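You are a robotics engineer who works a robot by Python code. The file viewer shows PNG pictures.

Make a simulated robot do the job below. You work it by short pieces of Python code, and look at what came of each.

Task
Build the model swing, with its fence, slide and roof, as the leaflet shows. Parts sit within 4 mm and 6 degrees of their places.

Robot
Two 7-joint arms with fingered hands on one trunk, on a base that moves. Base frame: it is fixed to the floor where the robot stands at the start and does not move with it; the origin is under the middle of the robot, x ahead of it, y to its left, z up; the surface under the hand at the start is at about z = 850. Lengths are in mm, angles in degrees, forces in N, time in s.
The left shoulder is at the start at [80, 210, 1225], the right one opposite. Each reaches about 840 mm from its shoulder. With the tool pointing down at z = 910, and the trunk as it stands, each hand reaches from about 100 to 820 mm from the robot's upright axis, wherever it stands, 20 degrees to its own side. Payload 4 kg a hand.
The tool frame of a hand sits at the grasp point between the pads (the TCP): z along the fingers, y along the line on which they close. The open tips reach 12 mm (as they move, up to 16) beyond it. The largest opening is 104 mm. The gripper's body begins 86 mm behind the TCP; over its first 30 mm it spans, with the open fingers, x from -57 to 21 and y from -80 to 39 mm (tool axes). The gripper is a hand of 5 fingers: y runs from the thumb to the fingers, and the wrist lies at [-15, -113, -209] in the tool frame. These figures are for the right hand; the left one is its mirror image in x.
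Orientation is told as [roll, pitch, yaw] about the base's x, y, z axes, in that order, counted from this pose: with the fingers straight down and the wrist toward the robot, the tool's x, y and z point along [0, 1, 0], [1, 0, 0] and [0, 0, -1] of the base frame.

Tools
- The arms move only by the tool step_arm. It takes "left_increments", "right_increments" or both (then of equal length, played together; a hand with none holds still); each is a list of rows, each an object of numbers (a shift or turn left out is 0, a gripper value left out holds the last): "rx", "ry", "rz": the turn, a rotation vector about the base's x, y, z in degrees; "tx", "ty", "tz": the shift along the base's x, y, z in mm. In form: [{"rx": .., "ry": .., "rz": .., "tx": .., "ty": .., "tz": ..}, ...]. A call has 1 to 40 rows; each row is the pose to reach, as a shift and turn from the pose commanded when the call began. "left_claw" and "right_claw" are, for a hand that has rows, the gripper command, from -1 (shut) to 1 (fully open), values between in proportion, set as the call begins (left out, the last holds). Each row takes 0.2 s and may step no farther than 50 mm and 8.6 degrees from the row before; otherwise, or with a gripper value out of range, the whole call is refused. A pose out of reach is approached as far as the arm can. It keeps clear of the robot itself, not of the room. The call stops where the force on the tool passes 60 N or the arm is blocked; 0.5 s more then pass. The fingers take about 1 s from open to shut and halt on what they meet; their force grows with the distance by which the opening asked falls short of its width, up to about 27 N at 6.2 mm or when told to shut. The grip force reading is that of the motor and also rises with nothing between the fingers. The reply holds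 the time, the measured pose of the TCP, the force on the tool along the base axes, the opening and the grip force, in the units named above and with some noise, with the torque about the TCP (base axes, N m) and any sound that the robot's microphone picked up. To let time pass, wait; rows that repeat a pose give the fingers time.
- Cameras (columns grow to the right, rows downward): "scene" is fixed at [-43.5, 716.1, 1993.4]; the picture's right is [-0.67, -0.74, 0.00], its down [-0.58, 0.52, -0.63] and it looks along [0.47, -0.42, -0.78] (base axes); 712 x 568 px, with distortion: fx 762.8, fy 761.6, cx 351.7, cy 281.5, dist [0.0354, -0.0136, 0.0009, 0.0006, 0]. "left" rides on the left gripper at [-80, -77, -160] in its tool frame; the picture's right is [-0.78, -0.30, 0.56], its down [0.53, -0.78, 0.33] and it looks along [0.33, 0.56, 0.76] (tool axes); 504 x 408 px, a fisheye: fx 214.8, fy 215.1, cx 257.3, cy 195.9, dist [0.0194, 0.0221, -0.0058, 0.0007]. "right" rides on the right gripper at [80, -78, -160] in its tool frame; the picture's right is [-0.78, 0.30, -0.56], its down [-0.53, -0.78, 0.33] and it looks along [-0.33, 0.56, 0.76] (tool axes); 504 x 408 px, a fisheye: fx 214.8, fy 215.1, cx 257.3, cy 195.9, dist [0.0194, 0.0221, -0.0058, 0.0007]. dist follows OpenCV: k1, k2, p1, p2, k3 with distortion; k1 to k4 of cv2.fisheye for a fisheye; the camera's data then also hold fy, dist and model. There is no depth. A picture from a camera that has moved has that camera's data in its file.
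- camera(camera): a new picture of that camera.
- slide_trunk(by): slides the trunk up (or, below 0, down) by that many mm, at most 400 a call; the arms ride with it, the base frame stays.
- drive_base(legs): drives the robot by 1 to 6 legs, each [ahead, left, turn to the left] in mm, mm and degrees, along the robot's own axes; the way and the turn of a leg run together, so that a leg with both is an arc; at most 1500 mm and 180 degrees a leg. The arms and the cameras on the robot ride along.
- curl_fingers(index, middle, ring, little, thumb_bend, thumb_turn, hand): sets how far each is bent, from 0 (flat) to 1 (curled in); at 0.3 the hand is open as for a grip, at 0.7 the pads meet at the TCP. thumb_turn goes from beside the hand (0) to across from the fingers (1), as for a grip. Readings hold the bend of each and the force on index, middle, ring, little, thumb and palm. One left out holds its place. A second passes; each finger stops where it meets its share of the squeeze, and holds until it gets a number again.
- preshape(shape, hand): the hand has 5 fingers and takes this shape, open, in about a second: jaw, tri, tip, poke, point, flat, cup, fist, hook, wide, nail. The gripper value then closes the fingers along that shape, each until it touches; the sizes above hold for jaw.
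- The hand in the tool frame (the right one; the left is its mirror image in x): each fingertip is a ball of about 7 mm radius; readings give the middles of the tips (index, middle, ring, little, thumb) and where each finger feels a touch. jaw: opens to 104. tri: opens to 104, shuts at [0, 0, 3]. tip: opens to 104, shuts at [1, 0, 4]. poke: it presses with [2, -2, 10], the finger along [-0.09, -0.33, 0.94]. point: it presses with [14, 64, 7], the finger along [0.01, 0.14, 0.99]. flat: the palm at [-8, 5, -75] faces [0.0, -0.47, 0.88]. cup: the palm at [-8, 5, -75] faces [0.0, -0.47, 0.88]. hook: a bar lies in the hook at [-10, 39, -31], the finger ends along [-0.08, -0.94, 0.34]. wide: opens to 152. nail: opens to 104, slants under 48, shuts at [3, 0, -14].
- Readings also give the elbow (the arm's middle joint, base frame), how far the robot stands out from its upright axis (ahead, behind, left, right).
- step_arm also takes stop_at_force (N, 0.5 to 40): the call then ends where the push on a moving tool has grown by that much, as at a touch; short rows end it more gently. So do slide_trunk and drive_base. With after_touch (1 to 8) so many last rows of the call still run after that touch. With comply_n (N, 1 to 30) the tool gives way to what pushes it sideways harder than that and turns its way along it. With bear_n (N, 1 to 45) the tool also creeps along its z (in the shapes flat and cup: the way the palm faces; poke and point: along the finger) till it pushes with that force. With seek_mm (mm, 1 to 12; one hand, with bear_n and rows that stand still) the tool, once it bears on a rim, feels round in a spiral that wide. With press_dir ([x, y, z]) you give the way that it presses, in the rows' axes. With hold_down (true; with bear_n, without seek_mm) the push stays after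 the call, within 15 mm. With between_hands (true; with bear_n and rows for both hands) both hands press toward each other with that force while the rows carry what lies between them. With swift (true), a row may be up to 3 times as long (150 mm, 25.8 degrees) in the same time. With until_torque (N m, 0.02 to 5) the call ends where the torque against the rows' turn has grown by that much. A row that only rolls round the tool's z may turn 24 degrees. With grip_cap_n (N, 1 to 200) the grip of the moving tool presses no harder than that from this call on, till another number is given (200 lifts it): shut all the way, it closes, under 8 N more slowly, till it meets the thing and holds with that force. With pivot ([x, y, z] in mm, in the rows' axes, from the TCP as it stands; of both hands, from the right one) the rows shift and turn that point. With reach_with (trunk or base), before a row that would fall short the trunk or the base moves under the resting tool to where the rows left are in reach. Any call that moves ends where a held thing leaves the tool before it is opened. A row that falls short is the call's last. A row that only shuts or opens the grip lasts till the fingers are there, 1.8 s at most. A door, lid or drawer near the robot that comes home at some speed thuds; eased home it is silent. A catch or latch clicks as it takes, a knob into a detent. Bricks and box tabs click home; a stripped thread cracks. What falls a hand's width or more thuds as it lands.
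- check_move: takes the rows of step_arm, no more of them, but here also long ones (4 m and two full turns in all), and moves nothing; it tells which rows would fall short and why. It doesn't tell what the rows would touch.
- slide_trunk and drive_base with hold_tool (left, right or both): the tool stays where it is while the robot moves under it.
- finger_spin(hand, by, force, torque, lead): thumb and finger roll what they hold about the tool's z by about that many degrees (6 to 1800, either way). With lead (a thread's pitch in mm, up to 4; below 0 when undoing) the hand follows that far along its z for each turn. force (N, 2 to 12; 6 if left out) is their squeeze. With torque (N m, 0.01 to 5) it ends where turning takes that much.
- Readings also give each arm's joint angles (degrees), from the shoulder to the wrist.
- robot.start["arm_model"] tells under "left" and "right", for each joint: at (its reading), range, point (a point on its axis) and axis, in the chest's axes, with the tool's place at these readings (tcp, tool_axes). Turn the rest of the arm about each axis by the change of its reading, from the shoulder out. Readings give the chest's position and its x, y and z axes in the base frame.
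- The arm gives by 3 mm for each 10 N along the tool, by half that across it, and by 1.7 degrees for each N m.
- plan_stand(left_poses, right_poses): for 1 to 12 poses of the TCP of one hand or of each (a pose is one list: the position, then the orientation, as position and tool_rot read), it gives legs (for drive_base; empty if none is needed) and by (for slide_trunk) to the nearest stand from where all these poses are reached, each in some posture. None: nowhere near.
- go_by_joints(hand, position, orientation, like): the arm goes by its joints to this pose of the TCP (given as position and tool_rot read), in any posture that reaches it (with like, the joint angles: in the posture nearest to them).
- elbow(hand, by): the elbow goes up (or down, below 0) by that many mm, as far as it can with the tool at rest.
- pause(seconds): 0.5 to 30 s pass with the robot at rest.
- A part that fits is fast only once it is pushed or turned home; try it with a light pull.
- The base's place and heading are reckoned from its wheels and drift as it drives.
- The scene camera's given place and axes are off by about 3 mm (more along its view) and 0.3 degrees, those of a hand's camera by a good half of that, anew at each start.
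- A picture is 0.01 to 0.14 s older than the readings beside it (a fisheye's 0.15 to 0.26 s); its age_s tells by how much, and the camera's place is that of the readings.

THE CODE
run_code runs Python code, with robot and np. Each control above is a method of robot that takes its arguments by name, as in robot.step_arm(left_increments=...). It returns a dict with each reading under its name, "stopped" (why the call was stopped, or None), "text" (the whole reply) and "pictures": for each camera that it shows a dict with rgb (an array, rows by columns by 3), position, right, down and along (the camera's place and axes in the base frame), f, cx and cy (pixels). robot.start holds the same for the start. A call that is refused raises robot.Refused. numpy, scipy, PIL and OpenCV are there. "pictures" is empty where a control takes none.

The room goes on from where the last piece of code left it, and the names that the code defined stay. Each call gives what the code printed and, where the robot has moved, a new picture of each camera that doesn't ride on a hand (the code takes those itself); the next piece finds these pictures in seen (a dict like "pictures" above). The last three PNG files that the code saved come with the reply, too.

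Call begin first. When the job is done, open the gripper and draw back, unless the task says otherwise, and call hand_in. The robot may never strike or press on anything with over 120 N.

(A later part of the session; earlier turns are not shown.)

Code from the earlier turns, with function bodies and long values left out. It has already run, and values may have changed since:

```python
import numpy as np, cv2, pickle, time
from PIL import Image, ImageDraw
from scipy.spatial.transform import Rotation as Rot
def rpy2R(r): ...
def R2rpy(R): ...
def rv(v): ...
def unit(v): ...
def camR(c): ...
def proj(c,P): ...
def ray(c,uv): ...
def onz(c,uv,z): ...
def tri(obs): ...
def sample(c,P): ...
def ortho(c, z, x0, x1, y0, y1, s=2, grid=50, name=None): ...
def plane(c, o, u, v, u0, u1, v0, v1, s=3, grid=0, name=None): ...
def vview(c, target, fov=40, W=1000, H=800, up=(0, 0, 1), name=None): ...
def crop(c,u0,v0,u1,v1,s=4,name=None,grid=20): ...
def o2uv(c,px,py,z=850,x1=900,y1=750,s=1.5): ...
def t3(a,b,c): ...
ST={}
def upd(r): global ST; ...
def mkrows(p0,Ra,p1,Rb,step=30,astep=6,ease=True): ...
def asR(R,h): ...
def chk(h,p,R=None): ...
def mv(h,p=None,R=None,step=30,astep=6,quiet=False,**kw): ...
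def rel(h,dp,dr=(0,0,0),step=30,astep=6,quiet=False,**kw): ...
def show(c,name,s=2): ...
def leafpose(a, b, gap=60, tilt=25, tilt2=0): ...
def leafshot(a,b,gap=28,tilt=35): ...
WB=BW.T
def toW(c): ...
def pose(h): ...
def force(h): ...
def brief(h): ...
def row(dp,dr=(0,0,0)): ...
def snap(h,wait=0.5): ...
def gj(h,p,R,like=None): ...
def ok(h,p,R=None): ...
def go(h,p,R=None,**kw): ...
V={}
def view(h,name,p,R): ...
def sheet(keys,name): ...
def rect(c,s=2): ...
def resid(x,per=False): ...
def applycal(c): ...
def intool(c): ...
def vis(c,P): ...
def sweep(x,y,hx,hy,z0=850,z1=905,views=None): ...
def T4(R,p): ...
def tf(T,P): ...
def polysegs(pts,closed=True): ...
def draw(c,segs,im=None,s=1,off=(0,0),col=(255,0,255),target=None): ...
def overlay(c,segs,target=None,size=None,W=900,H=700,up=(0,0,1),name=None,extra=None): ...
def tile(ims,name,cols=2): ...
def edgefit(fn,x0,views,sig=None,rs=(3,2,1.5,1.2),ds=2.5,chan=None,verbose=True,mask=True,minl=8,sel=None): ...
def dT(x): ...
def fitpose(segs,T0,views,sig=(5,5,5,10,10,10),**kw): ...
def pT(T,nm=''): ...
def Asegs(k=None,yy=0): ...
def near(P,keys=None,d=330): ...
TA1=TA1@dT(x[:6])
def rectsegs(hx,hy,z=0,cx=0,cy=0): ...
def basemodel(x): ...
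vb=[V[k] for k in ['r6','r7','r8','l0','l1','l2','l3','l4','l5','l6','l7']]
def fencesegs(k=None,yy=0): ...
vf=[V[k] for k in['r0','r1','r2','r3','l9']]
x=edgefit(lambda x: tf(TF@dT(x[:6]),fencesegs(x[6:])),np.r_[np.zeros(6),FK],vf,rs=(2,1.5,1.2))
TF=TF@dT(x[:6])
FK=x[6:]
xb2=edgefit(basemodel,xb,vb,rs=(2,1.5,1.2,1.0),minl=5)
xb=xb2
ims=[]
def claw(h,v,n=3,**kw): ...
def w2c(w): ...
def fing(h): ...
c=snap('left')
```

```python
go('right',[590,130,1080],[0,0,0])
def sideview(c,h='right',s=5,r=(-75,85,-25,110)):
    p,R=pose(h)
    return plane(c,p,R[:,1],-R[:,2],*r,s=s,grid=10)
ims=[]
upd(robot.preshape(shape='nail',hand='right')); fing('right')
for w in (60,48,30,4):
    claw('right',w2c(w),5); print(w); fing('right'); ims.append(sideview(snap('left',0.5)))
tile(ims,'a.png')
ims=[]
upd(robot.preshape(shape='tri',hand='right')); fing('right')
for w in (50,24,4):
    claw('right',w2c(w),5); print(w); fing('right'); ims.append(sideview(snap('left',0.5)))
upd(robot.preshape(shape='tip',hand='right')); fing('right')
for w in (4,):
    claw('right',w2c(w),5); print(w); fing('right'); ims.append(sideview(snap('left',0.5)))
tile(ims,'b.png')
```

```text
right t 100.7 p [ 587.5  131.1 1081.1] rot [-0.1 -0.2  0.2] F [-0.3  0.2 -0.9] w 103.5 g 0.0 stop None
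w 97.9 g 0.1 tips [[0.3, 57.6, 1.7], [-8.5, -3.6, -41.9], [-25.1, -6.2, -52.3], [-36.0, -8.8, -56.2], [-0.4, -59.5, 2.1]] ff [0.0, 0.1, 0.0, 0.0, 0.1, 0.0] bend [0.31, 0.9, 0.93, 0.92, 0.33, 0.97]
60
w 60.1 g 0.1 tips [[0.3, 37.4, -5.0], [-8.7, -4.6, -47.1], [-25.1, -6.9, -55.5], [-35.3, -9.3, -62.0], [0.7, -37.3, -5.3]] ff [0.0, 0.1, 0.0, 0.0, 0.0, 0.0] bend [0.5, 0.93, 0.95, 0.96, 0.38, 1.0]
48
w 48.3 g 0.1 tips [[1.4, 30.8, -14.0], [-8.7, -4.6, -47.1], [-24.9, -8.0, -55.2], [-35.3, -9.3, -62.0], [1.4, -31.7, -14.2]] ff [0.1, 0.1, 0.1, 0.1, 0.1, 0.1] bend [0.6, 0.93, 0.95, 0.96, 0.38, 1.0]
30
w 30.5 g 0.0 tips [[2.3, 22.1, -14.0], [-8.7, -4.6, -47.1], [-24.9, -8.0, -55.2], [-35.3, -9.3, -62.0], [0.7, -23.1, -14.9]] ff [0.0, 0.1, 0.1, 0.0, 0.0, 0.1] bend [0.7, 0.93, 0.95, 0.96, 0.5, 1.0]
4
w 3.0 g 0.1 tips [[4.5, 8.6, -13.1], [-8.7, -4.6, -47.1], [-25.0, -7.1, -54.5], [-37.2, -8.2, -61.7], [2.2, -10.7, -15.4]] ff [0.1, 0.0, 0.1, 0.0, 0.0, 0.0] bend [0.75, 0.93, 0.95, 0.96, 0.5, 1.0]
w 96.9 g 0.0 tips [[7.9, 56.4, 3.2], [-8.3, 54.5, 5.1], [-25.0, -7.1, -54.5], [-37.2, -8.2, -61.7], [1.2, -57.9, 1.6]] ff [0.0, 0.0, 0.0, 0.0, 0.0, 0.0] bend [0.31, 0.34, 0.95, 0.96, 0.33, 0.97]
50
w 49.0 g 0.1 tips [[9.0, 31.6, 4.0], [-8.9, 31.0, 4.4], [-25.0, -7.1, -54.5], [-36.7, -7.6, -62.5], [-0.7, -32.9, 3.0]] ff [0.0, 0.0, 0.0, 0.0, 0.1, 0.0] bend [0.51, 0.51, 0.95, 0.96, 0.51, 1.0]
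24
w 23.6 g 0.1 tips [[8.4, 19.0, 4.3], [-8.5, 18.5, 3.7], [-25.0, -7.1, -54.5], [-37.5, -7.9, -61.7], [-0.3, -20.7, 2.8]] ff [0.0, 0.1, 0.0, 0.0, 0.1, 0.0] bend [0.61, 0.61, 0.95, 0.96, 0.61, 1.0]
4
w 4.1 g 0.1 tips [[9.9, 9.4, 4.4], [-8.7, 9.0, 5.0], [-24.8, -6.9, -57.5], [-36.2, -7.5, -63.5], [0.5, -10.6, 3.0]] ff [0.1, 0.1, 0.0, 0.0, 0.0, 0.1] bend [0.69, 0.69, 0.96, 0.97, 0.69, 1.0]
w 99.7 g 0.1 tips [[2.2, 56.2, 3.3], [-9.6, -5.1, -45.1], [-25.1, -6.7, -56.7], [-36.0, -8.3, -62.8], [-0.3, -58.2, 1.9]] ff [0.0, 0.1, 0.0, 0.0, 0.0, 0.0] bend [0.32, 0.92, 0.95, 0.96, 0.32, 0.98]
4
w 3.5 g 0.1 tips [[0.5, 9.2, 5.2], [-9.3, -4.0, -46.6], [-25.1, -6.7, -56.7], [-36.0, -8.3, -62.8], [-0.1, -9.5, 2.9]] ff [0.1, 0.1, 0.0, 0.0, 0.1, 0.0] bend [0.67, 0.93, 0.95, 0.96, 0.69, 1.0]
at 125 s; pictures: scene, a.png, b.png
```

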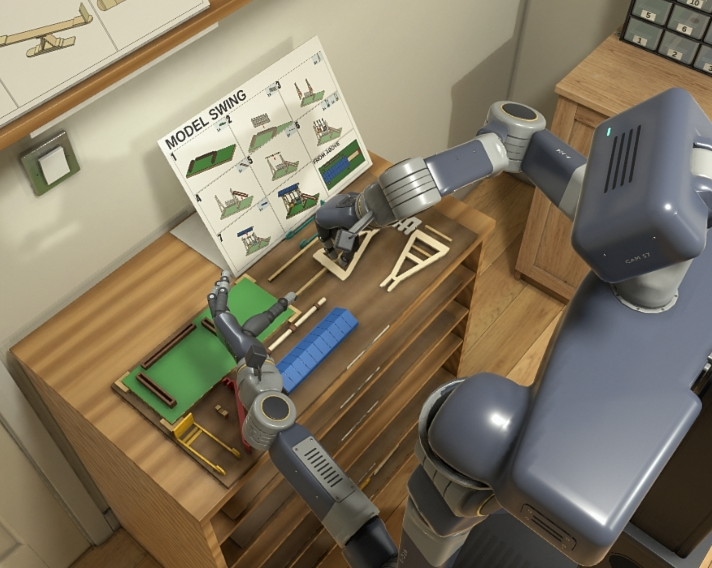

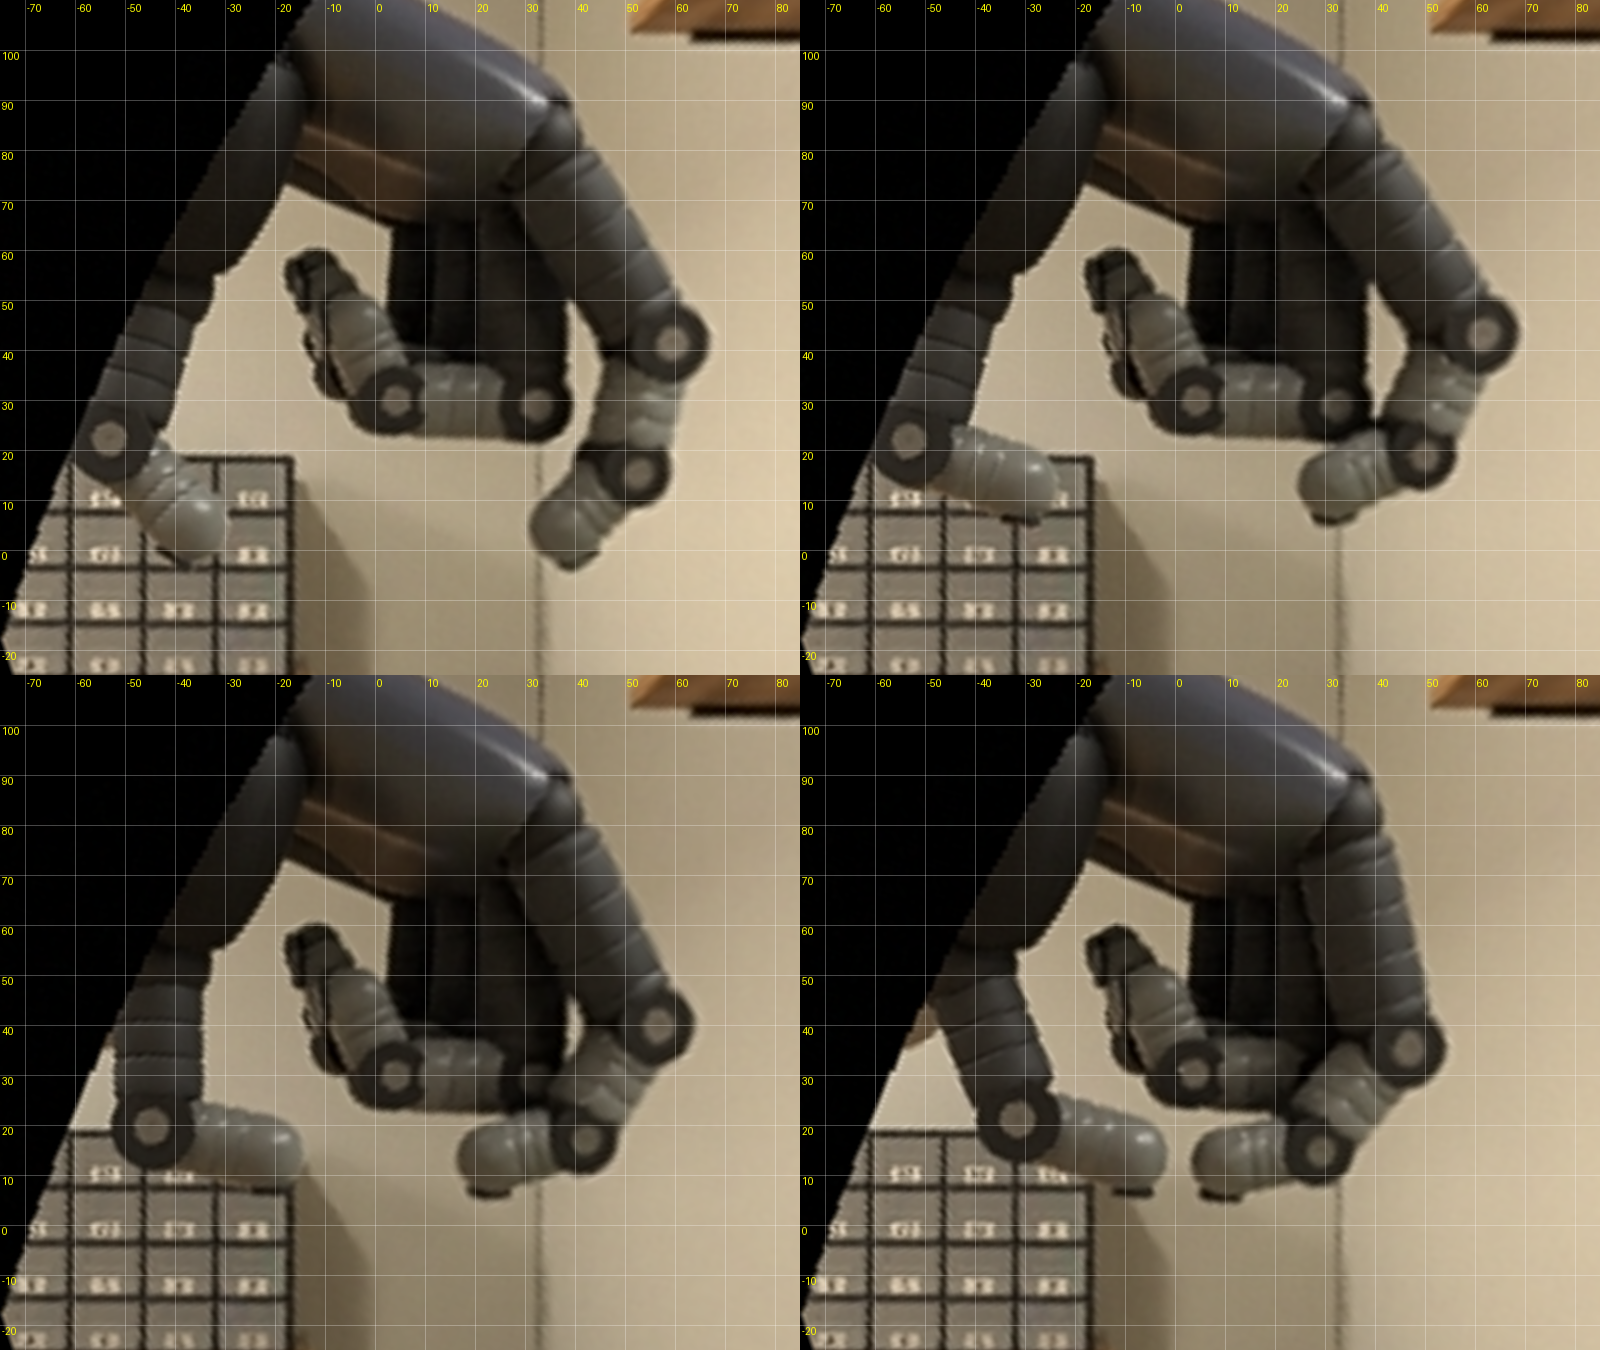

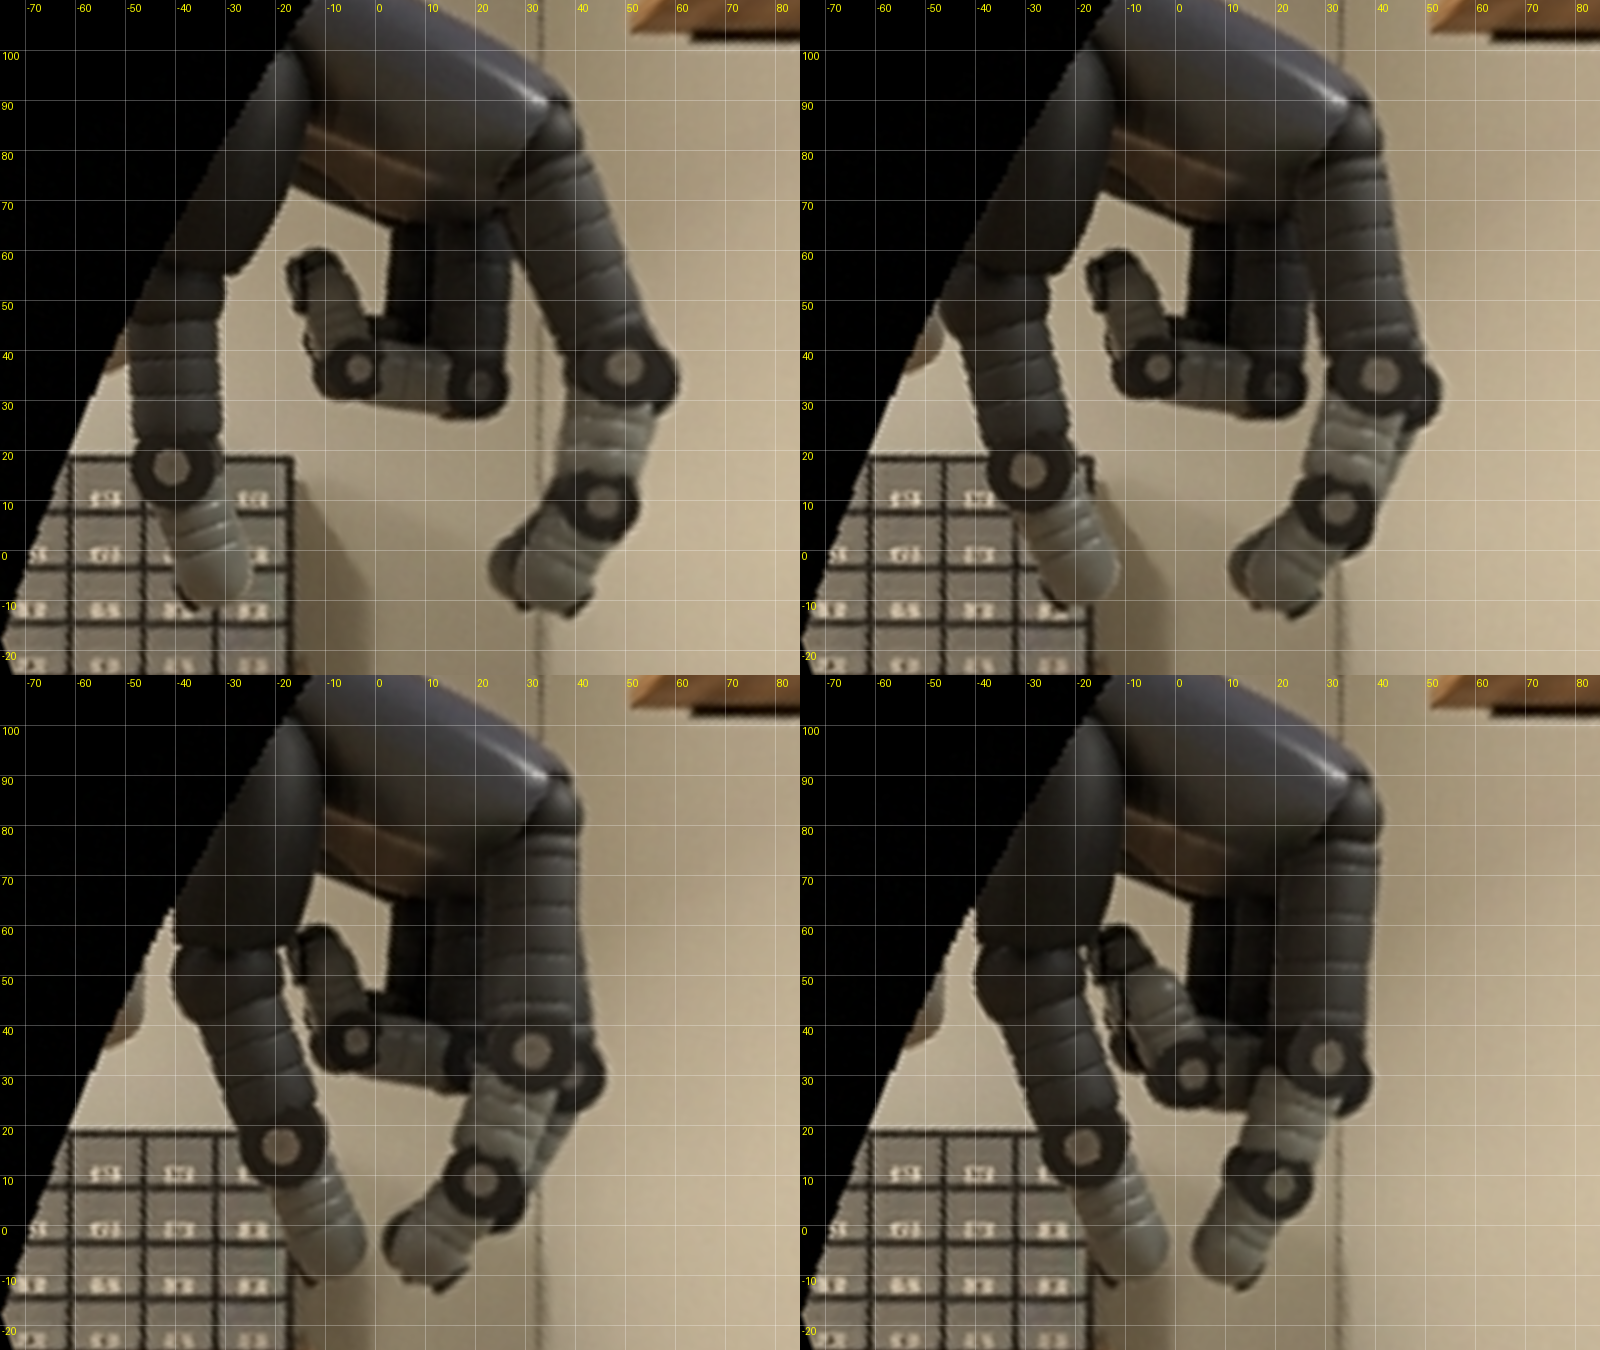

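```python
claw('right',w2c(1),3)
go('right',[620,-60,1080],[0,0,30])
go('left',[620,400,1080],[0,0,0])
print(chk('right',[702,-163,930],[0,0,90]))
```

```text
right t 129.3 p [ 622.7  -61.2 1080.2] rot [ 0.3  0.3 30.1] F [-0.2  0.1 -0.2] w 0.0 g 26.7 stop None
left t 133.6 p [ 618.5  399.2 1079.8] rot [-0.4  0.  -0.1] F [ 0.4 -0.4 -0.8] w 103.7 g 0.1 stop None
every row is in reach
right fingertips at the last pose, as now bent (base frame): [[715.0, -77.0, 935.0], [727.0, -63.0, 987.0], [743.0, -64.0, 997.0], [755.0, -64.0, 1002.0], [723.0, -54.0, 935.0]]
at 134 s; pictures: scene
```

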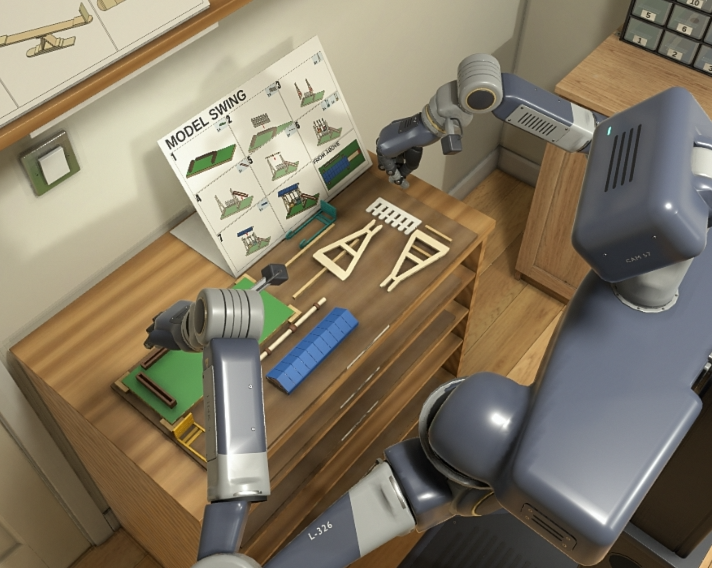

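```python
lib6=r'''
def claw(h,v,n=3,**kw):
    return upd(robot.step_arm(**{h+'_increments':[row([0,0,0])]*n,h+'_claw':float(np.clip(v,-1,1))},**kw))
def w2c(w): return w/104*2-1
def fing(h): print('w',ST[h+'_gripper_width'],'g',ST[h+'_grasp_force'],'tips',ST[h+'_fingertips'],'ff',ST[h+'_finger forces'])
def wait(s=0.5): return upd(robot.pause(seconds=s))
def fine(h,p,R=None,tol=0.6,n=2,**kw):
    """settle and correct; returns a picture"""
    R=asR(R,h); p=np.array(p,float)
    for i in range(n+1):
        c=snap(h,0.5); dp=p-c['TP']; dr=Rot.from_matrix(R@c['TR'].T).as_rotvec(degrees=True)
        if i==n or (np.linalg.norm(dp)<tol and np.linalg.norm(dr)<0.25): break
        r=rel(h,dp,dr,step=10,astep=3,quiet=True,**kw)
        if r['stopped']: c=snap(h,0.5); break
    print(h,'at',c['TP'],R2rpy(c['TR']),'err',p-c['TP'])
    return c
def to(h,p,R=None,tol=0.6,**kw):
    R=asR(R,h); r=go(h,p,R,quiet=True,**kw)
    if r['stopped']: raise RuntimeError('stopped '+str(r['stopped']))
    return fine(h,p,R,tol)
def line(h,d,step=1.0,**kw):
    d=np.array(d,float); n=min(40,max(1,int(np.ceil(np.linalg.norm(d)/step))))
    r=upd(robot.step_arm(**{h+'_increments':[row(d*(i+1)/n) for i in range(n)]},**kw)); brief(h); return r
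def tipsw(h):
    p,R=pose(h); return np.array(ST[h+'_fingertips'])@R.T+p
'''
open('lib6.py','w').write(lib6); exec(lib6)
claw('right',w2c(6),5); fing('right')
go('right',[690,-163,980],[0,0,90])
c=to('right',[702,-165,895],[0,0,90]); fing('right')
overlay(c,tf(TF,fencesegs()),size=220,name='a.png')
print(ST['right_joint angles'], ST['text'])
```

```text
w 6.6 g 0.0 tips [[1.5, 10.8, 3.1], [-9.2, -3.9, -46.6], [-24.8, -8.1, -55.9], [-35.7, -8.3, -61.8], [0.1, -10.9, 3.1]] ff [0.1, 0.1, 0.1, 0.0, 0.1, 0.0]
right t 138.8 p [ 689.6 -162.8  979.7] rot [ 0.  -0.1 90. ] F [ 0.3 -0.  -0.1] w 6.6 g 0.0 stop None
right at [ 701.12 -164.86  895.32] [-0.14  0.26 89.86] err [ 0.88 -0.14 -0.32]
w 6.6 g 0.1 tips [[1.5, 10.8, 3.1], [-9.2, -3.9, -46.6], [-24.8, -8.1, -55.9], [-35.7, -8.3, -61.8], [0.1, -10.9, 3.1]] ff [0.0, 0.1, 0.0, 0.0, 0.0, 0.1]
[35.6, 70.0, -62.4, 31.9, 93.0, -91.6, -98.6] time_s: 142.5
left_position: [556.9, 481.5, 1080.0]
left_tool_rot: [-0.4, 0.0, 7.9]
left_force: [-0.4, 0.3, -0.5]
left_mean force: [0.06, 0.16, 0.04]
left_ft_torque: [0.01, 0.01, -0.01]
left_gripper_width: 103.7
left_grasp_force: 0.1
left_shape: jaw
left_bend: [0.3, 0.3, 0.3, 0.3, 0.3, 0.97]
left_finger forces: [0.0, 0.1, 0.0, 0.0, 0.0, 0.0]
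left_fingertips: [[-4.9, 58.1, 3.7], [11.1, 58.5, 3.9], [28.0, 59.9, -0.2], [43.0, 56.2, -18.8], [-0.4, -58.5, 3.4]]
left_joint angles: [65.0, 83.3, -70.0, 109.0, 65.6, -82.6, 40.2]
left_elbow: [221.0, 655.1, 1182.4]
right_position: [717.3, -65.1, 894.9]
right_tool_rot: [-0.2, 0.2, 97.8]
right_force: [0.5, -0.6, 0.5]
right_mean force: [0.09, 0.29, 0.07]
right_ft_torque: [0.01, -0.02, -0.01]
right_gripper_width: 6.6
right_grasp_force: 0.1
right_shape: tip
right_bend: [0.68, 0.93, 0.95, 0.96, 0.68, 1.0]
right_finger forces: [0.0, 0.1, 0.0, 0.0, 0.0, 0.1]
right_fingertips: [[1.5, 10.8, 3.1], [-9.2, -3.9, -46.6], [-24.8, -8.1, -55.9], [-35.7, -8.3, -61.8], [0.1, -10.9, 3.1]]
right_joint angles: [35.6, 70.0, -62.4, 31.9, 93.0, -91.6, -98.6]
right_elbow: [443.8, -194.3, 1115.5]
trunk travel left (down, up): [-600.0, 240.0]
robot x, y, heading: [96.6, 150.9, 7.5]
stands out: [647.0, 270.0, 560.0, 463.0]
chest position: [102.5, 151.7, 1224.9]
chest axes: [[0.9911, 0.133, -0.0029], [-0.133, 0.9911, -0.0001], [0.0028, 0.0005, 1.0]]
at 142 s; pictures: scene, a.png
```

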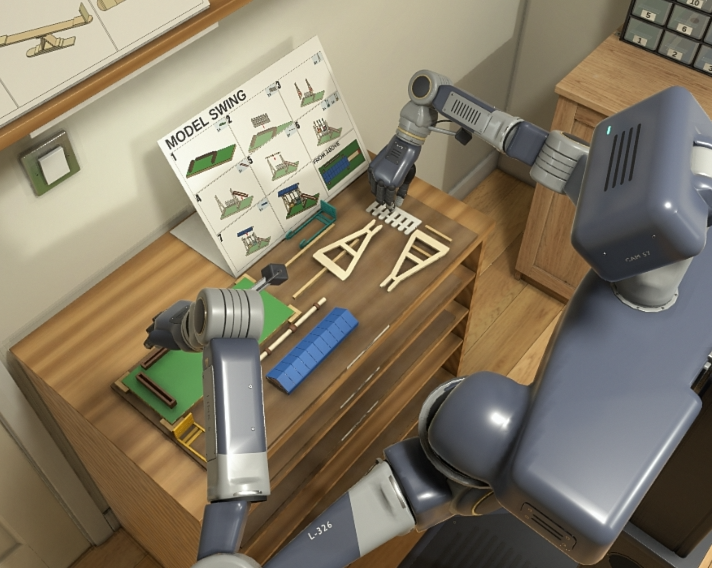

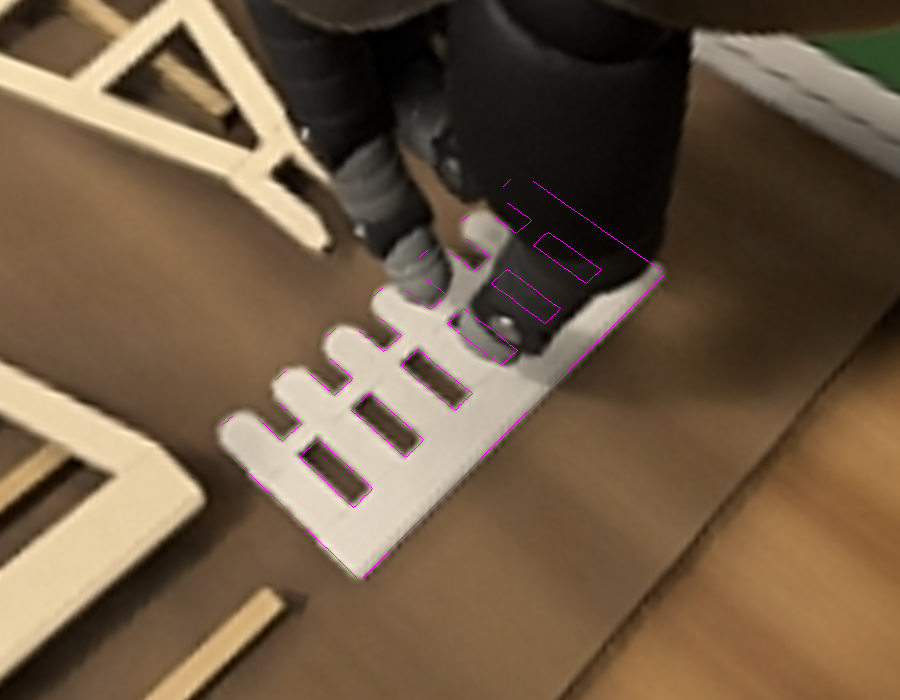

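```python
def mf(h): return WB@np.array(ST.get(h+'_mean force',ST[h+'_force']),float)
line('right',[0,0,-15],3)
line('right',[0,0,-9],0.4,stop_at_force=2.0)
wait(0.6); print(mf('right'),pose('right')[0]); fing('right'); print(tipsw('right'))
```

```text
right t 143.8 p [ 701.9 -165.4  880.8] rot [-0.2  0.2 89.8] F [ 0.4 -0.8 -0.2] w 6.6 g 0.0 stop None
right t 146.8 p [ 700.1 -164.5  879.9] rot [-0.2  0.2 89.8] F [ 0.1  0.2 -0.3] w 5.2 g 0.1 stop stopped in row 13 (right hand): the force on the tool changed by as much as was asked; the commanded pose now lies on the row's line, as far along as the tool got
[ 0.02 -0.06  0.16] [ 700.13 -164.44  879.5 ]
w 7.0 g 0.0 tips [[1.5, 10.8, 3.1], [-9.2, -3.9, -46.6], [-24.8, -8.1, -55.9], [-35.7, -8.3, -61.8], [0.1, -10.9, 3.1]] ff [0.1, 0.0, 0.0, 0.1, 0.1, 0.1]
[[ 698.68 -153.65  876.36]
 [ 709.15 -168.21  926.15]
 [ 724.71 -172.43  935.51]
 [ 735.58 -172.65  941.45]
 [ 700.   -175.35  876.44]]
at 147 s; pictures: scene
```

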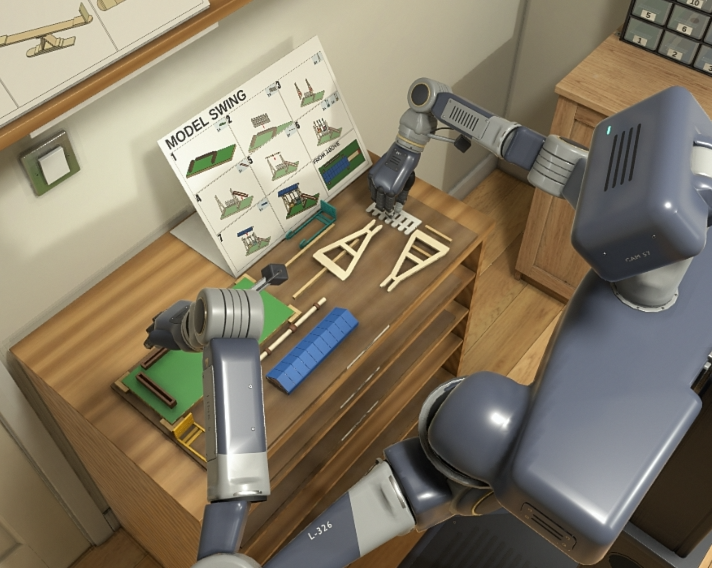

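```python
def stepto(h,d,n,fmax,verbose=True,hold=4):
    d=np.array(d,float); u=unit(d); wait(0.8); f0=mf(h)
    for i in range(n):
        r=upd(robot.step_arm(**{h+'_increments':[row(d)]*hold}))
        f=mf(h)-f0
        if verbose: print(i,pose(h)[0],'F',f,'w',ST[h+'_gripper_width'],'ff',ST[h+'_finger forces'],r['stopped'] or '')
        if -f@u>fmax or r['stopped']: return True
    return False
stepto('right',[0,0,-1],8,1.5); fing('right')
```

```text
0 [ 700.38 -164.78  879.4 ] F [-0.4  -0.05  1.48] w 7.0 ff [1.2, 0.0, 0.1, 0.0, 0.7, 0.0] 
1 [ 701.71 -164.66  878.1 ] F [-0.89  0.03  3.72] w 6.8 ff [0.9, 0.0, 0.0, 0.0, 2.6, 0.0] 
w 6.8 g 0.0 tips [[1.5, 10.8, 3.1], [-9.2, -3.9, -46.6], [-24.8, -8.1, -55.9], [-35.7, -8.3, -61.8], [0.1, -10.9, 3.1]] ff [0.9, 0.0, 0.0, 0.0, 2.6, 0.0]
at 150 s; pictures: scene
```

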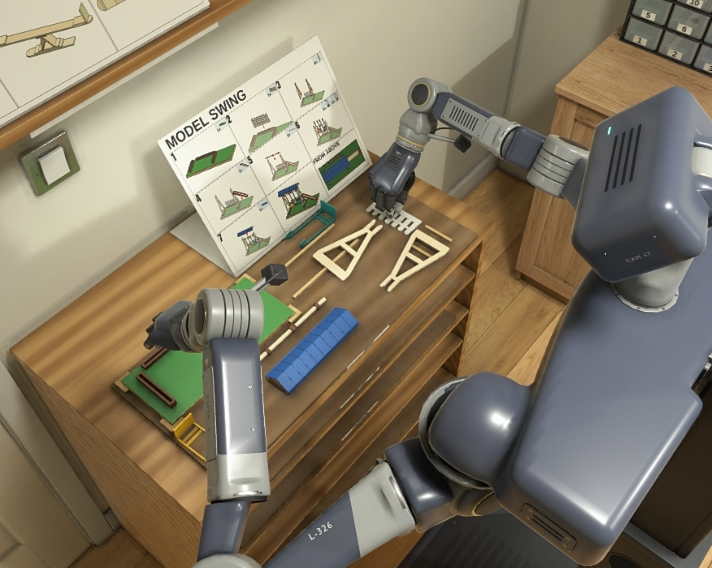

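```python
line('right',[0,-30,0],1.5); fing('right')
line('right',[0,0,25],3)
upd(robot.preshape(shape='nail',hand='right')); claw('right',w2c(56),5); fing('right')
c=snap('right')
T=TF.copy(); T[1,3]-=30
overlay(c,tf(T,fencesegs()),size=220,name='a.png')
```

```text
right t 154.7 p [ 702.3 -194.7  877.6] rot [-0.2  0.2 89.8] F [0.8 1.3 3.2] w 5.8 g 0.1 stop None
w 5.8 g 0.1 tips [[1.5, 10.8, 3.1], [-9.2, -3.9, -46.6], [-25.1, -6.6, -55.2], [-35.7, -8.3, -61.8], [0.1, -10.9, 3.1]] ff [2.4, 0.1, 0.0, 0.1, 0.0, 0.0]
right t 156.8 p [ 700.8 -196.   900. ] rot [-0.2  0.2 89.8] F [ 0.5 -0.8  0.2] w 6.7 g 0.1 stop None
w 55.8 g 0.1 tips [[0.1, 35.0, -7.6], [-9.2, -3.9, -46.6], [-25.1, -6.6, -55.2], [-36.7, -7.6, -61.7], [-0.7, -36.2, -9.4]] ff [0.1, 0.1, 0.0, 0.0, 0.0, 0.1]
at 160 s; pictures: scene, a.png
```

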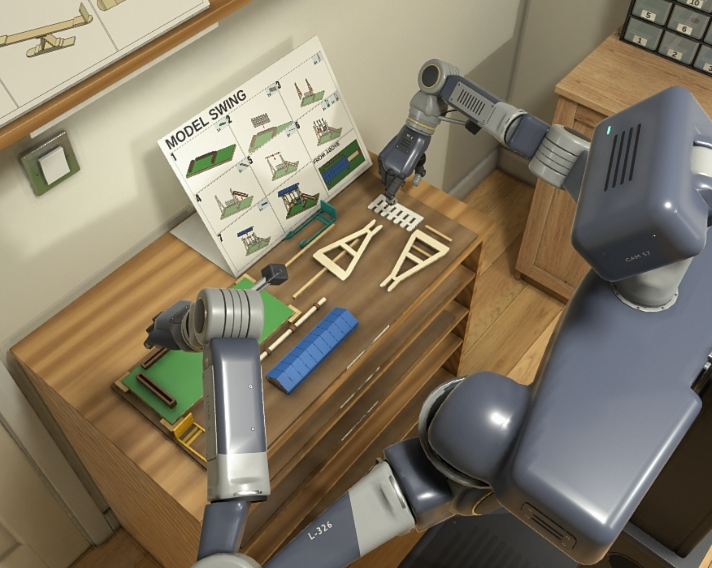

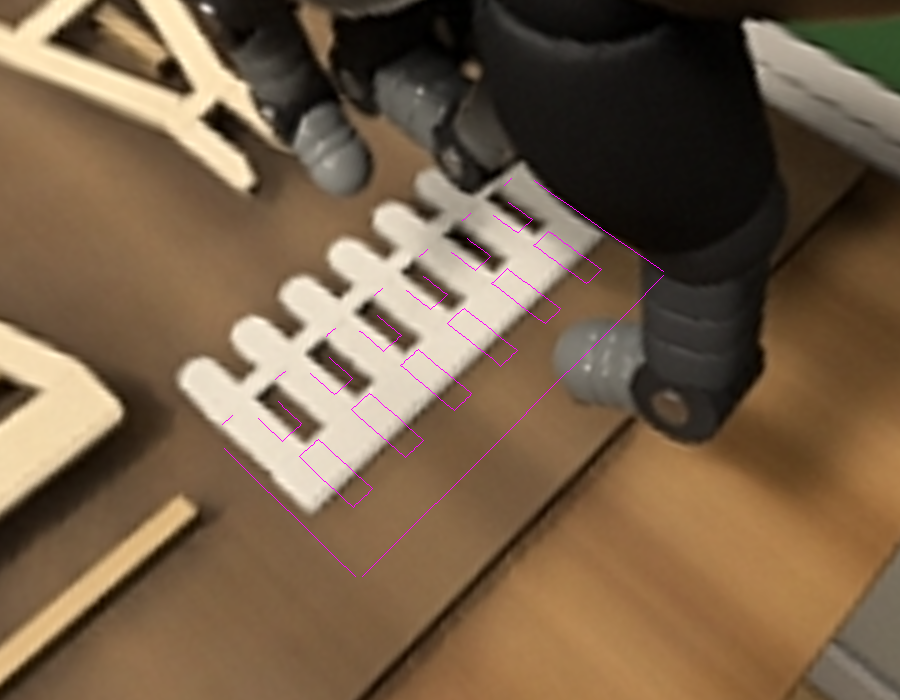

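```python
lib7=r'''
def bright(I): return I.mean(-1)
def gridinit(segs,T0,c,ranges,chan=None):
    """coarse search over local (dx,dy,dz,rx,ry,rz) by gradient score"""
    import itertools
    I=c['rgb'].astype(np.float32); I=chan(I) if chan else I.mean(-1)
    I=cv2.GaussianBlur(I.astype(np.float32),(0,0),1.0); gx=cv2.Sobel(I,cv2.CV_32F,1,0); gy=cv2.Sobel(I,cv2.CV_32F,0,1)
    P=[];D=[]
    for a,b in np.array(segs):
        n=max(1,int(np.linalg.norm(b-a)/3))
        for t in (np.arange(n)+.5)/n: P.append(a+t*(b-a)); D.append(unit(b-a))
    P=np.array(P); D=np.array(D); best=(-1,None)
    for x in itertools.product(*ranges):
        T=T0@dT(np.array(x,float)); uv=proj(c,tf(T,P)); t=proj(c,tf(T,P+D*.5))-uv; t/=np.linalg.norm(t,axis=1,keepdims=True)+1e-9
        u=np.clip(np.round(uv[:,0]).astype(int),0,I.shape[1]-1); v=np.clip(np.round(uv[:,1]).astype(int),0,I.shape[0]-1)
        s=np.minimum(np.abs(-gx[v,u]*t[:,1]+gy[v,u]*t[:,0]),150).mean()
        if s>best[0]: best=(s,T,x)
    print('grid',round(float(best[0]),1),np.round(best[2],1)); return best[1]
'''
open('lib7.py','w').write(lib7); exec(lib7)
ar=np.arange
T=gridinit(fencesegs(),TF,c,[ar(-4,4.1,1),[0],ar(-16,-4,1),[0],ar(-8,8.1,1),[0]])
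T=fitpose(fencesegs(),T,[c],mask=False,sig=(5,.3,5,.3,10,.3)); pT(T); TF=T
overlay(c,tf(T,fencesegs()),size=220,name='a.png')
print(tf(TF,[[-24.75,0,45],[-8.25,0,45],[8.25,0,45]]), tf(TA1,[[12,0,156],[-12,0,156]]))
```

```text
grid 142.6 [ -1.   0. -10.   0.  -1.   0.]
fit [-1.59 -0.   -0.7  -0.04  2.01  1.41] n [182] med px [0.15]
 o [ 705.36 -198.37  863.76] X [-0.999, -0.039, 0.022] Y [0.023, -0.008, 1.0] Z [-0.039, 0.999, 0.009]
[[ 728.34 -152.44  863.61]
 [ 711.86 -153.08  863.98]
 [ 695.37 -153.72  864.35]] [[ 719.74 -122.05  875.12]
 [ 696.18 -122.28  870.57]]
at 160 s; pictures: a.png
```

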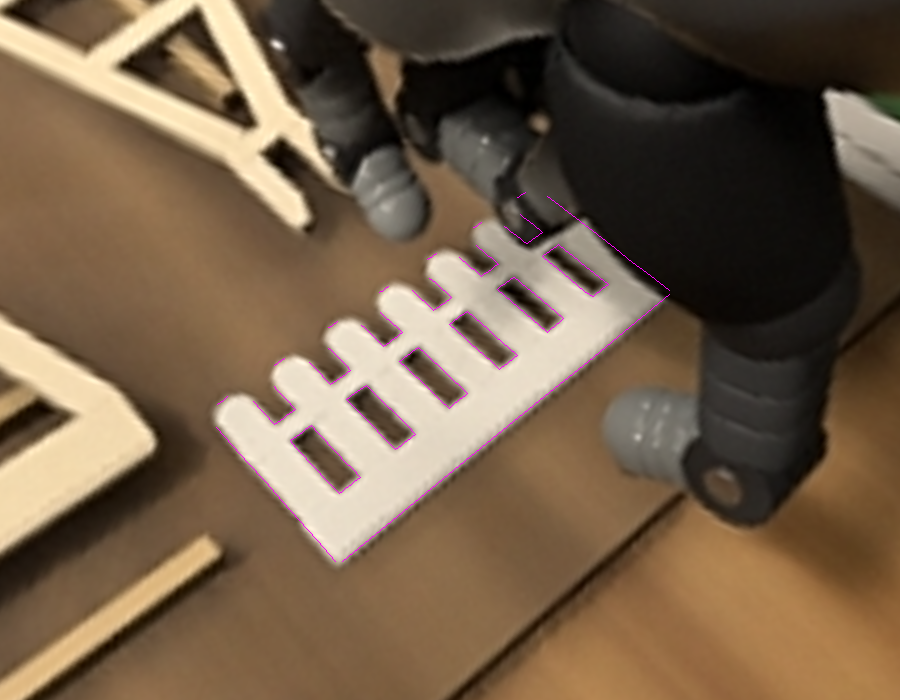

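```python
line('right',[0,0,25],5)
upd(robot.preshape(shape='tip',hand='right')); claw('right',1,3); fing('right')
th=np.array(ST['right_fingertips'][4])
R=rv([15,0,0])@rpy2R([0,0,90])
pt=tf(TF,[0,0,25]); pt[2]=863.9+7
p=pt-R@th; print(p)
go('right',p+[0,0,30],R)
c=to('right',p+[0,0,5],R); print(tipsw('right'))
stepto('right',[0,0,-1],9,2.0); print(tipsw('right'))
```

```text
right t 161.4 p [ 702.7 -195.3  925.8] rot [-0.2  0.3 89.8] F [-0.5 -0.   0.2] w 55.8 g 0.1 stop None
w 97.3 g 0.0 tips [[0.7, 58.0, 1.5], [-9.2, -3.9, -46.6], [-25.1, -6.6, -55.2], [-35.7, -7.9, -61.8], [-0.2, -59.8, 2.2]] ff [0.0, 0.1, 0.1, 0.0, 0.0, 0.1]
[ 704.19 -116.19  888.5 ]
right t 164.6 p [ 702.5 -116.1  919.1] rot [  0.3 -15.1  90.5] F [ 0.1 -0.5 -0.5] w 97.3 g 0.1 stop None
right at [ 703.86 -116.94  894.27] [ -0.16 -14.99  90.07] err [ 0.33  0.75 -0.77]
[[ 702.54  -60.81  907.06]
 [ 712.4  -133.05  937.53]
 [ 728.27 -137.87  945.2 ]
 [ 738.86 -140.82  951.27]
 [ 703.64 -174.42  875.9 ]]
0 [ 703.7  -117.48  891.9 ] F [-0.38 -0.56 -0.43] w 97.3 ff [0.1, 0.1, 0.1, 0.0, 0.0, 0.1] 
1 [ 704.62 -118.11  890.9 ] F [-0.01  0.18 -0.21] w 97.3 ff [0.1, 0.0, 0.0, 0.1, 0.1, 0.0] 
2 [ 704.28 -117.66  889.2 ] F [-0.02  0.07  0.02] w 97.3 ff [0.0, 0.1, 0.0, 0.1, 0.3, 0.0] 
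3 [ 703.74 -117.18  889.  ] F [0.26 0.44 0.67] w 96.9 ff [0.1, 0.1, 0.0, 0.0, 0.6, 0.1] 
4 [ 703.87 -117.    888.5 ] F [0.09 0.32 0.92] w 94.3 ff [0.0, 0.1, 0.0, 0.0, 1.2, 0.0] 
5 [ 703.54 -116.45  887.8 ] F [0.2  0.06 1.74] w 93.1 ff [0.1, 0.0, 0.0, 0.0, 1.2, 0.0] 
6 [ 703.52 -118.06  885.9 ] F [0.12 0.41 0.97] w 95.0 ff [0.0, 0.1, 0.0, 0.0, 1.0, 0.1] 
7 [ 703.13 -117.2   886.9 ] F [0.14 0.6  2.32] w 95.0 ff [0.0, 0.0, 0.0, 0.0, 2.5, 0.0] 
[[ 702.24  -60.72  900.17]
 [ 712.31 -132.77  931.  ]
 [ 728.21 -137.51  938.66]
 [ 738.81 -140.41  944.73]
 [ 704.55 -179.28  871.34]]
at 178 s; pictures: scene
```

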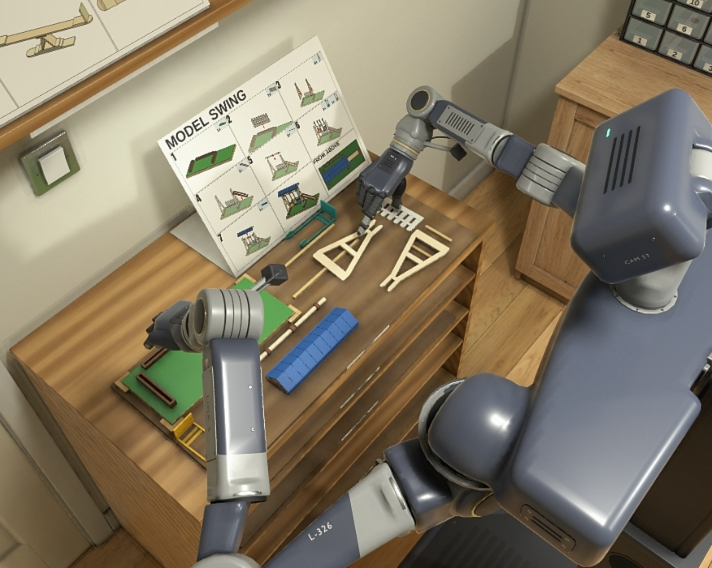

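```python
line('right',[0,-19,0],1.0); fing('right')
line('right',[0,0,30],3)
go('right',[712,-192,915],[0,0,92])
upd(robot.preshape(shape='nail',hand='right')); claw('right',w2c(56),5); fing('right')
c=snap('right')
T=gridinit(fencesegs(),TF,c,[ar(-4,4.1,1),[0],ar(-24,-4,1),[0],ar(-8,8.1,1),[0]])
T=fitpose(fencesegs(),T,[c],mask=False,sig=(5,.3,5,.3,10,.3)); pT(T); TF=T
overlay(c,tf(T,fencesegs()),size=220,name='a.png')
```

```text
right t 184.4 p [ 705.2 -136.3  886.4] rot [ -0.  -14.7  90.1] F [-0.3  1.3  2.7] w 94.8 g 0.0 stop None
w 94.8 g 0.0 tips [[0.7, 58.0, 1.5], [-9.2, -3.9, -46.6], [-25.1, -6.6, -55.2], [-35.7, -7.9, -61.8], [0.5, -63.1, -1.3]] ff [0.1, 0.1, 0.0, 0.1, 2.9, 0.0]
right t 186.8 p [ 704.4 -135.7  915.1] rot [ -0.2 -14.9  90.1] F [ 0.8 -0.3 -1. ] w 96.7 g 0.1 stop None
right t 188.8 p [ 710.8 -191.7  915.3] rot [ 0.1  0.  91.9] F [-0.  -0.8  0.8] w 96.7 g 0.0 stop None
w 55.6 g 0.1 tips [[0.3, 35.3, -8.2], [-9.2, -3.9, -46.6], [-25.1, -6.6, -55.2], [-35.7, -7.9, -61.8], [-0.1, -35.9, -9.4]] ff [0.0, 0.0, 0.1, 0.1, 0.0, 0.0]
grid 142.7 [ -1.   0. -15.   0.   1.   0.]
fit [ 1.08  0.02 -0.51 -0.01 -1.4  -1.21] n [187] med px [0.15]
 o [ 705.89 -213.89  863.64] X [-0.999, -0.032, 0.001] Y [0.002, -0.009, 1.0] Z [-0.032, 0.999, 0.009]
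at 192 s; pictures: scene, a.png
```

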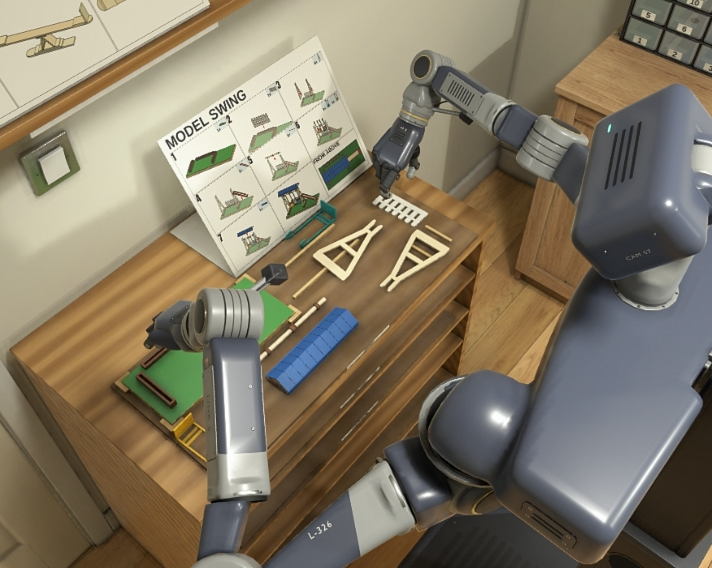

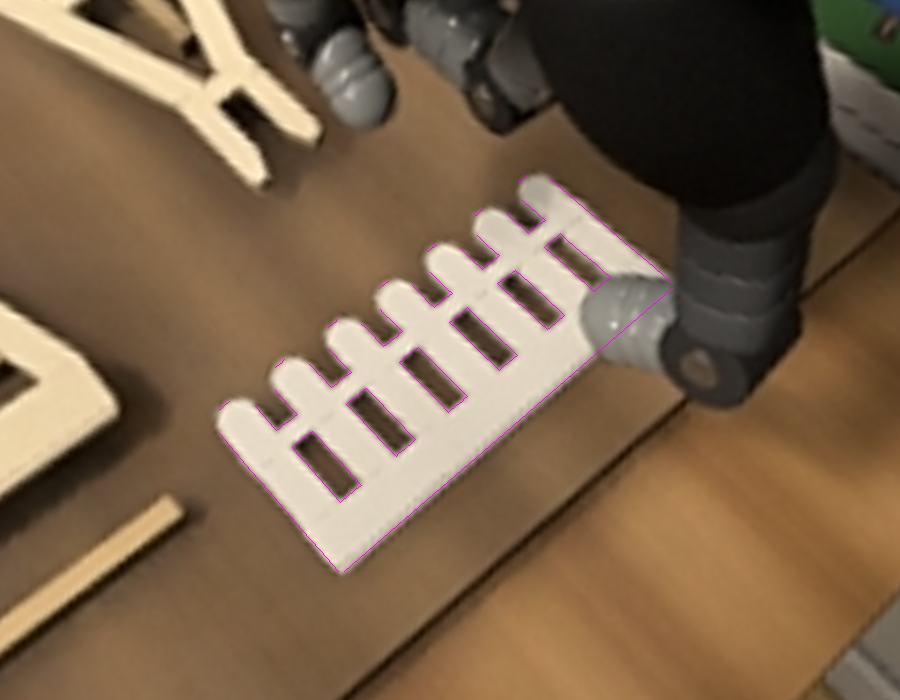

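```python
claw('right',w2c(52),5); fing('right')
pc_=tf(TF,[-8.25,0,24.2]); yawF=np.degrees(np.arctan2(TF[1,2],TF[0,2])); print(pc_,yawF)
c=to('right',[pc_[0]+0.7,pc_[1],868],[0,0,yawF]); 
overlay(c,tf(TF,fencesegs()),target=pc_,size=110,name='a.png')
stepto('right',[0,0,-1],12,2.5); print(tipsw('right')); fing('right')
c=snap('right'); overlay(c,tf(TF,fencesegs()),target=pc_,size=110,name='b.png')
```

```text
w 52.3 g 0.0 tips [[0.9, 32.3, -11.5], [-9.2, -3.9, -46.6], [-25.1, -6.6, -55.2], [-35.7, -7.9, -61.8], [0.8, -33.1, -12.2]] ff [0.1, 0.1, 0.1, 0.1, 0.1, 0.1]
[ 713.36 -189.44  863.85] 91.81603009507519
right at [ 713.34 -188.5   869.04] [-0.35  0.   91.96] err [ 0.73 -0.94 -1.04]
0 [ 713.99 -190.83  868.1 ] F [-0.05  0.05  0.01] w 52.4 ff [0.0, 0.0, 0.0, 0.0, 0.1, 0.0] 
1 [ 713.62 -188.45  867.  ] F [-0.06  0.22  0.14] w 52.4 ff [0.0, 0.0, 0.0, 0.0, 0.1, 0.1] 
2 [ 713.61 -189.96  865.7 ] F [ 0.38 -0.34 -0.42] w 52.4 ff [0.0, 0.1, 0.1, 0.1, 0.0, 0.1] 
3 [ 713.72 -189.88  865.6 ] F [ 0.34  0.38 -0.42] w 52.4 ff [0.1, 0.0, 0.0, 0.0, 0.1, 0.0] 
4 [ 713.37 -189.53  863.2 ] F [ 0.33 -0.09 -0.23] w 52.4 ff [0.0, 0.0, 0.0, 0.0, 0.1, 0.0] 
5 [ 713.37 -189.53  863.3 ] F [ 0.14  0.22 -0.32] w 52.4 ff [0.0, 0.1, 0.1, 0.0, 0.1, 0.1] 
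6 [ 713.49 -188.63  862.  ] F [-0.02  0.05 -0.19] w 52.4 ff [0.1, 0.1, 0.1, 0.0, 0.0, 0.0] 
7 [ 714.44 -188.36  861.1 ] F [-0.36  0.24 -0.47] w 52.4 ff [0.0, 0.1, 0.0, 0.1, 0.0, 0.0] 
8 [ 712.9  -189.26  859.6 ] F [-0.07 -0.03  0.16] w 52.4 ff [0.0, 0.0, 0.0, 0.0, 0.0, 0.1] 
9 [ 713.53 -187.63  857.8 ] F [-0.13  0.39  0.04] w 52.4 ff [0.0, 0.0, 0.0, 0.1, 0.0, 0.0] 
10 [ 712.84 -189.65  858.3 ] F [-0.29  0.    1.29] w 52.2 ff [1.6, 0.1, 0.0, 0.0, 0.1, 0.0] 
11 [ 713.07 -189.48  858.1 ] F [ 0.09 -0.59  2.22] w 52.1 ff [1.3, 0.0, 0.0, 0.0, 1.3, 0.1] 
[[ 711.96 -157.    869.3 ]
 [ 722.07 -193.07  904.76]
 [ 738.   -195.22  913.47]
 [ 748.59 -196.15  920.15]
 [ 714.3  -224.16  869.9 ]]
w 52.1 g 0.1 tips [[-0.1, 32.5, -11.2], [-9.2, -3.9, -46.6], [-25.1, -6.6, -55.2], [-35.7, -7.9, -61.8], [-0.1, -34.7, -11.8]] ff [1.3, 0.0, 0.0, 0.0, 1.3, 0.1]
at 210 s; pictures: scene, a.png, b.png
```

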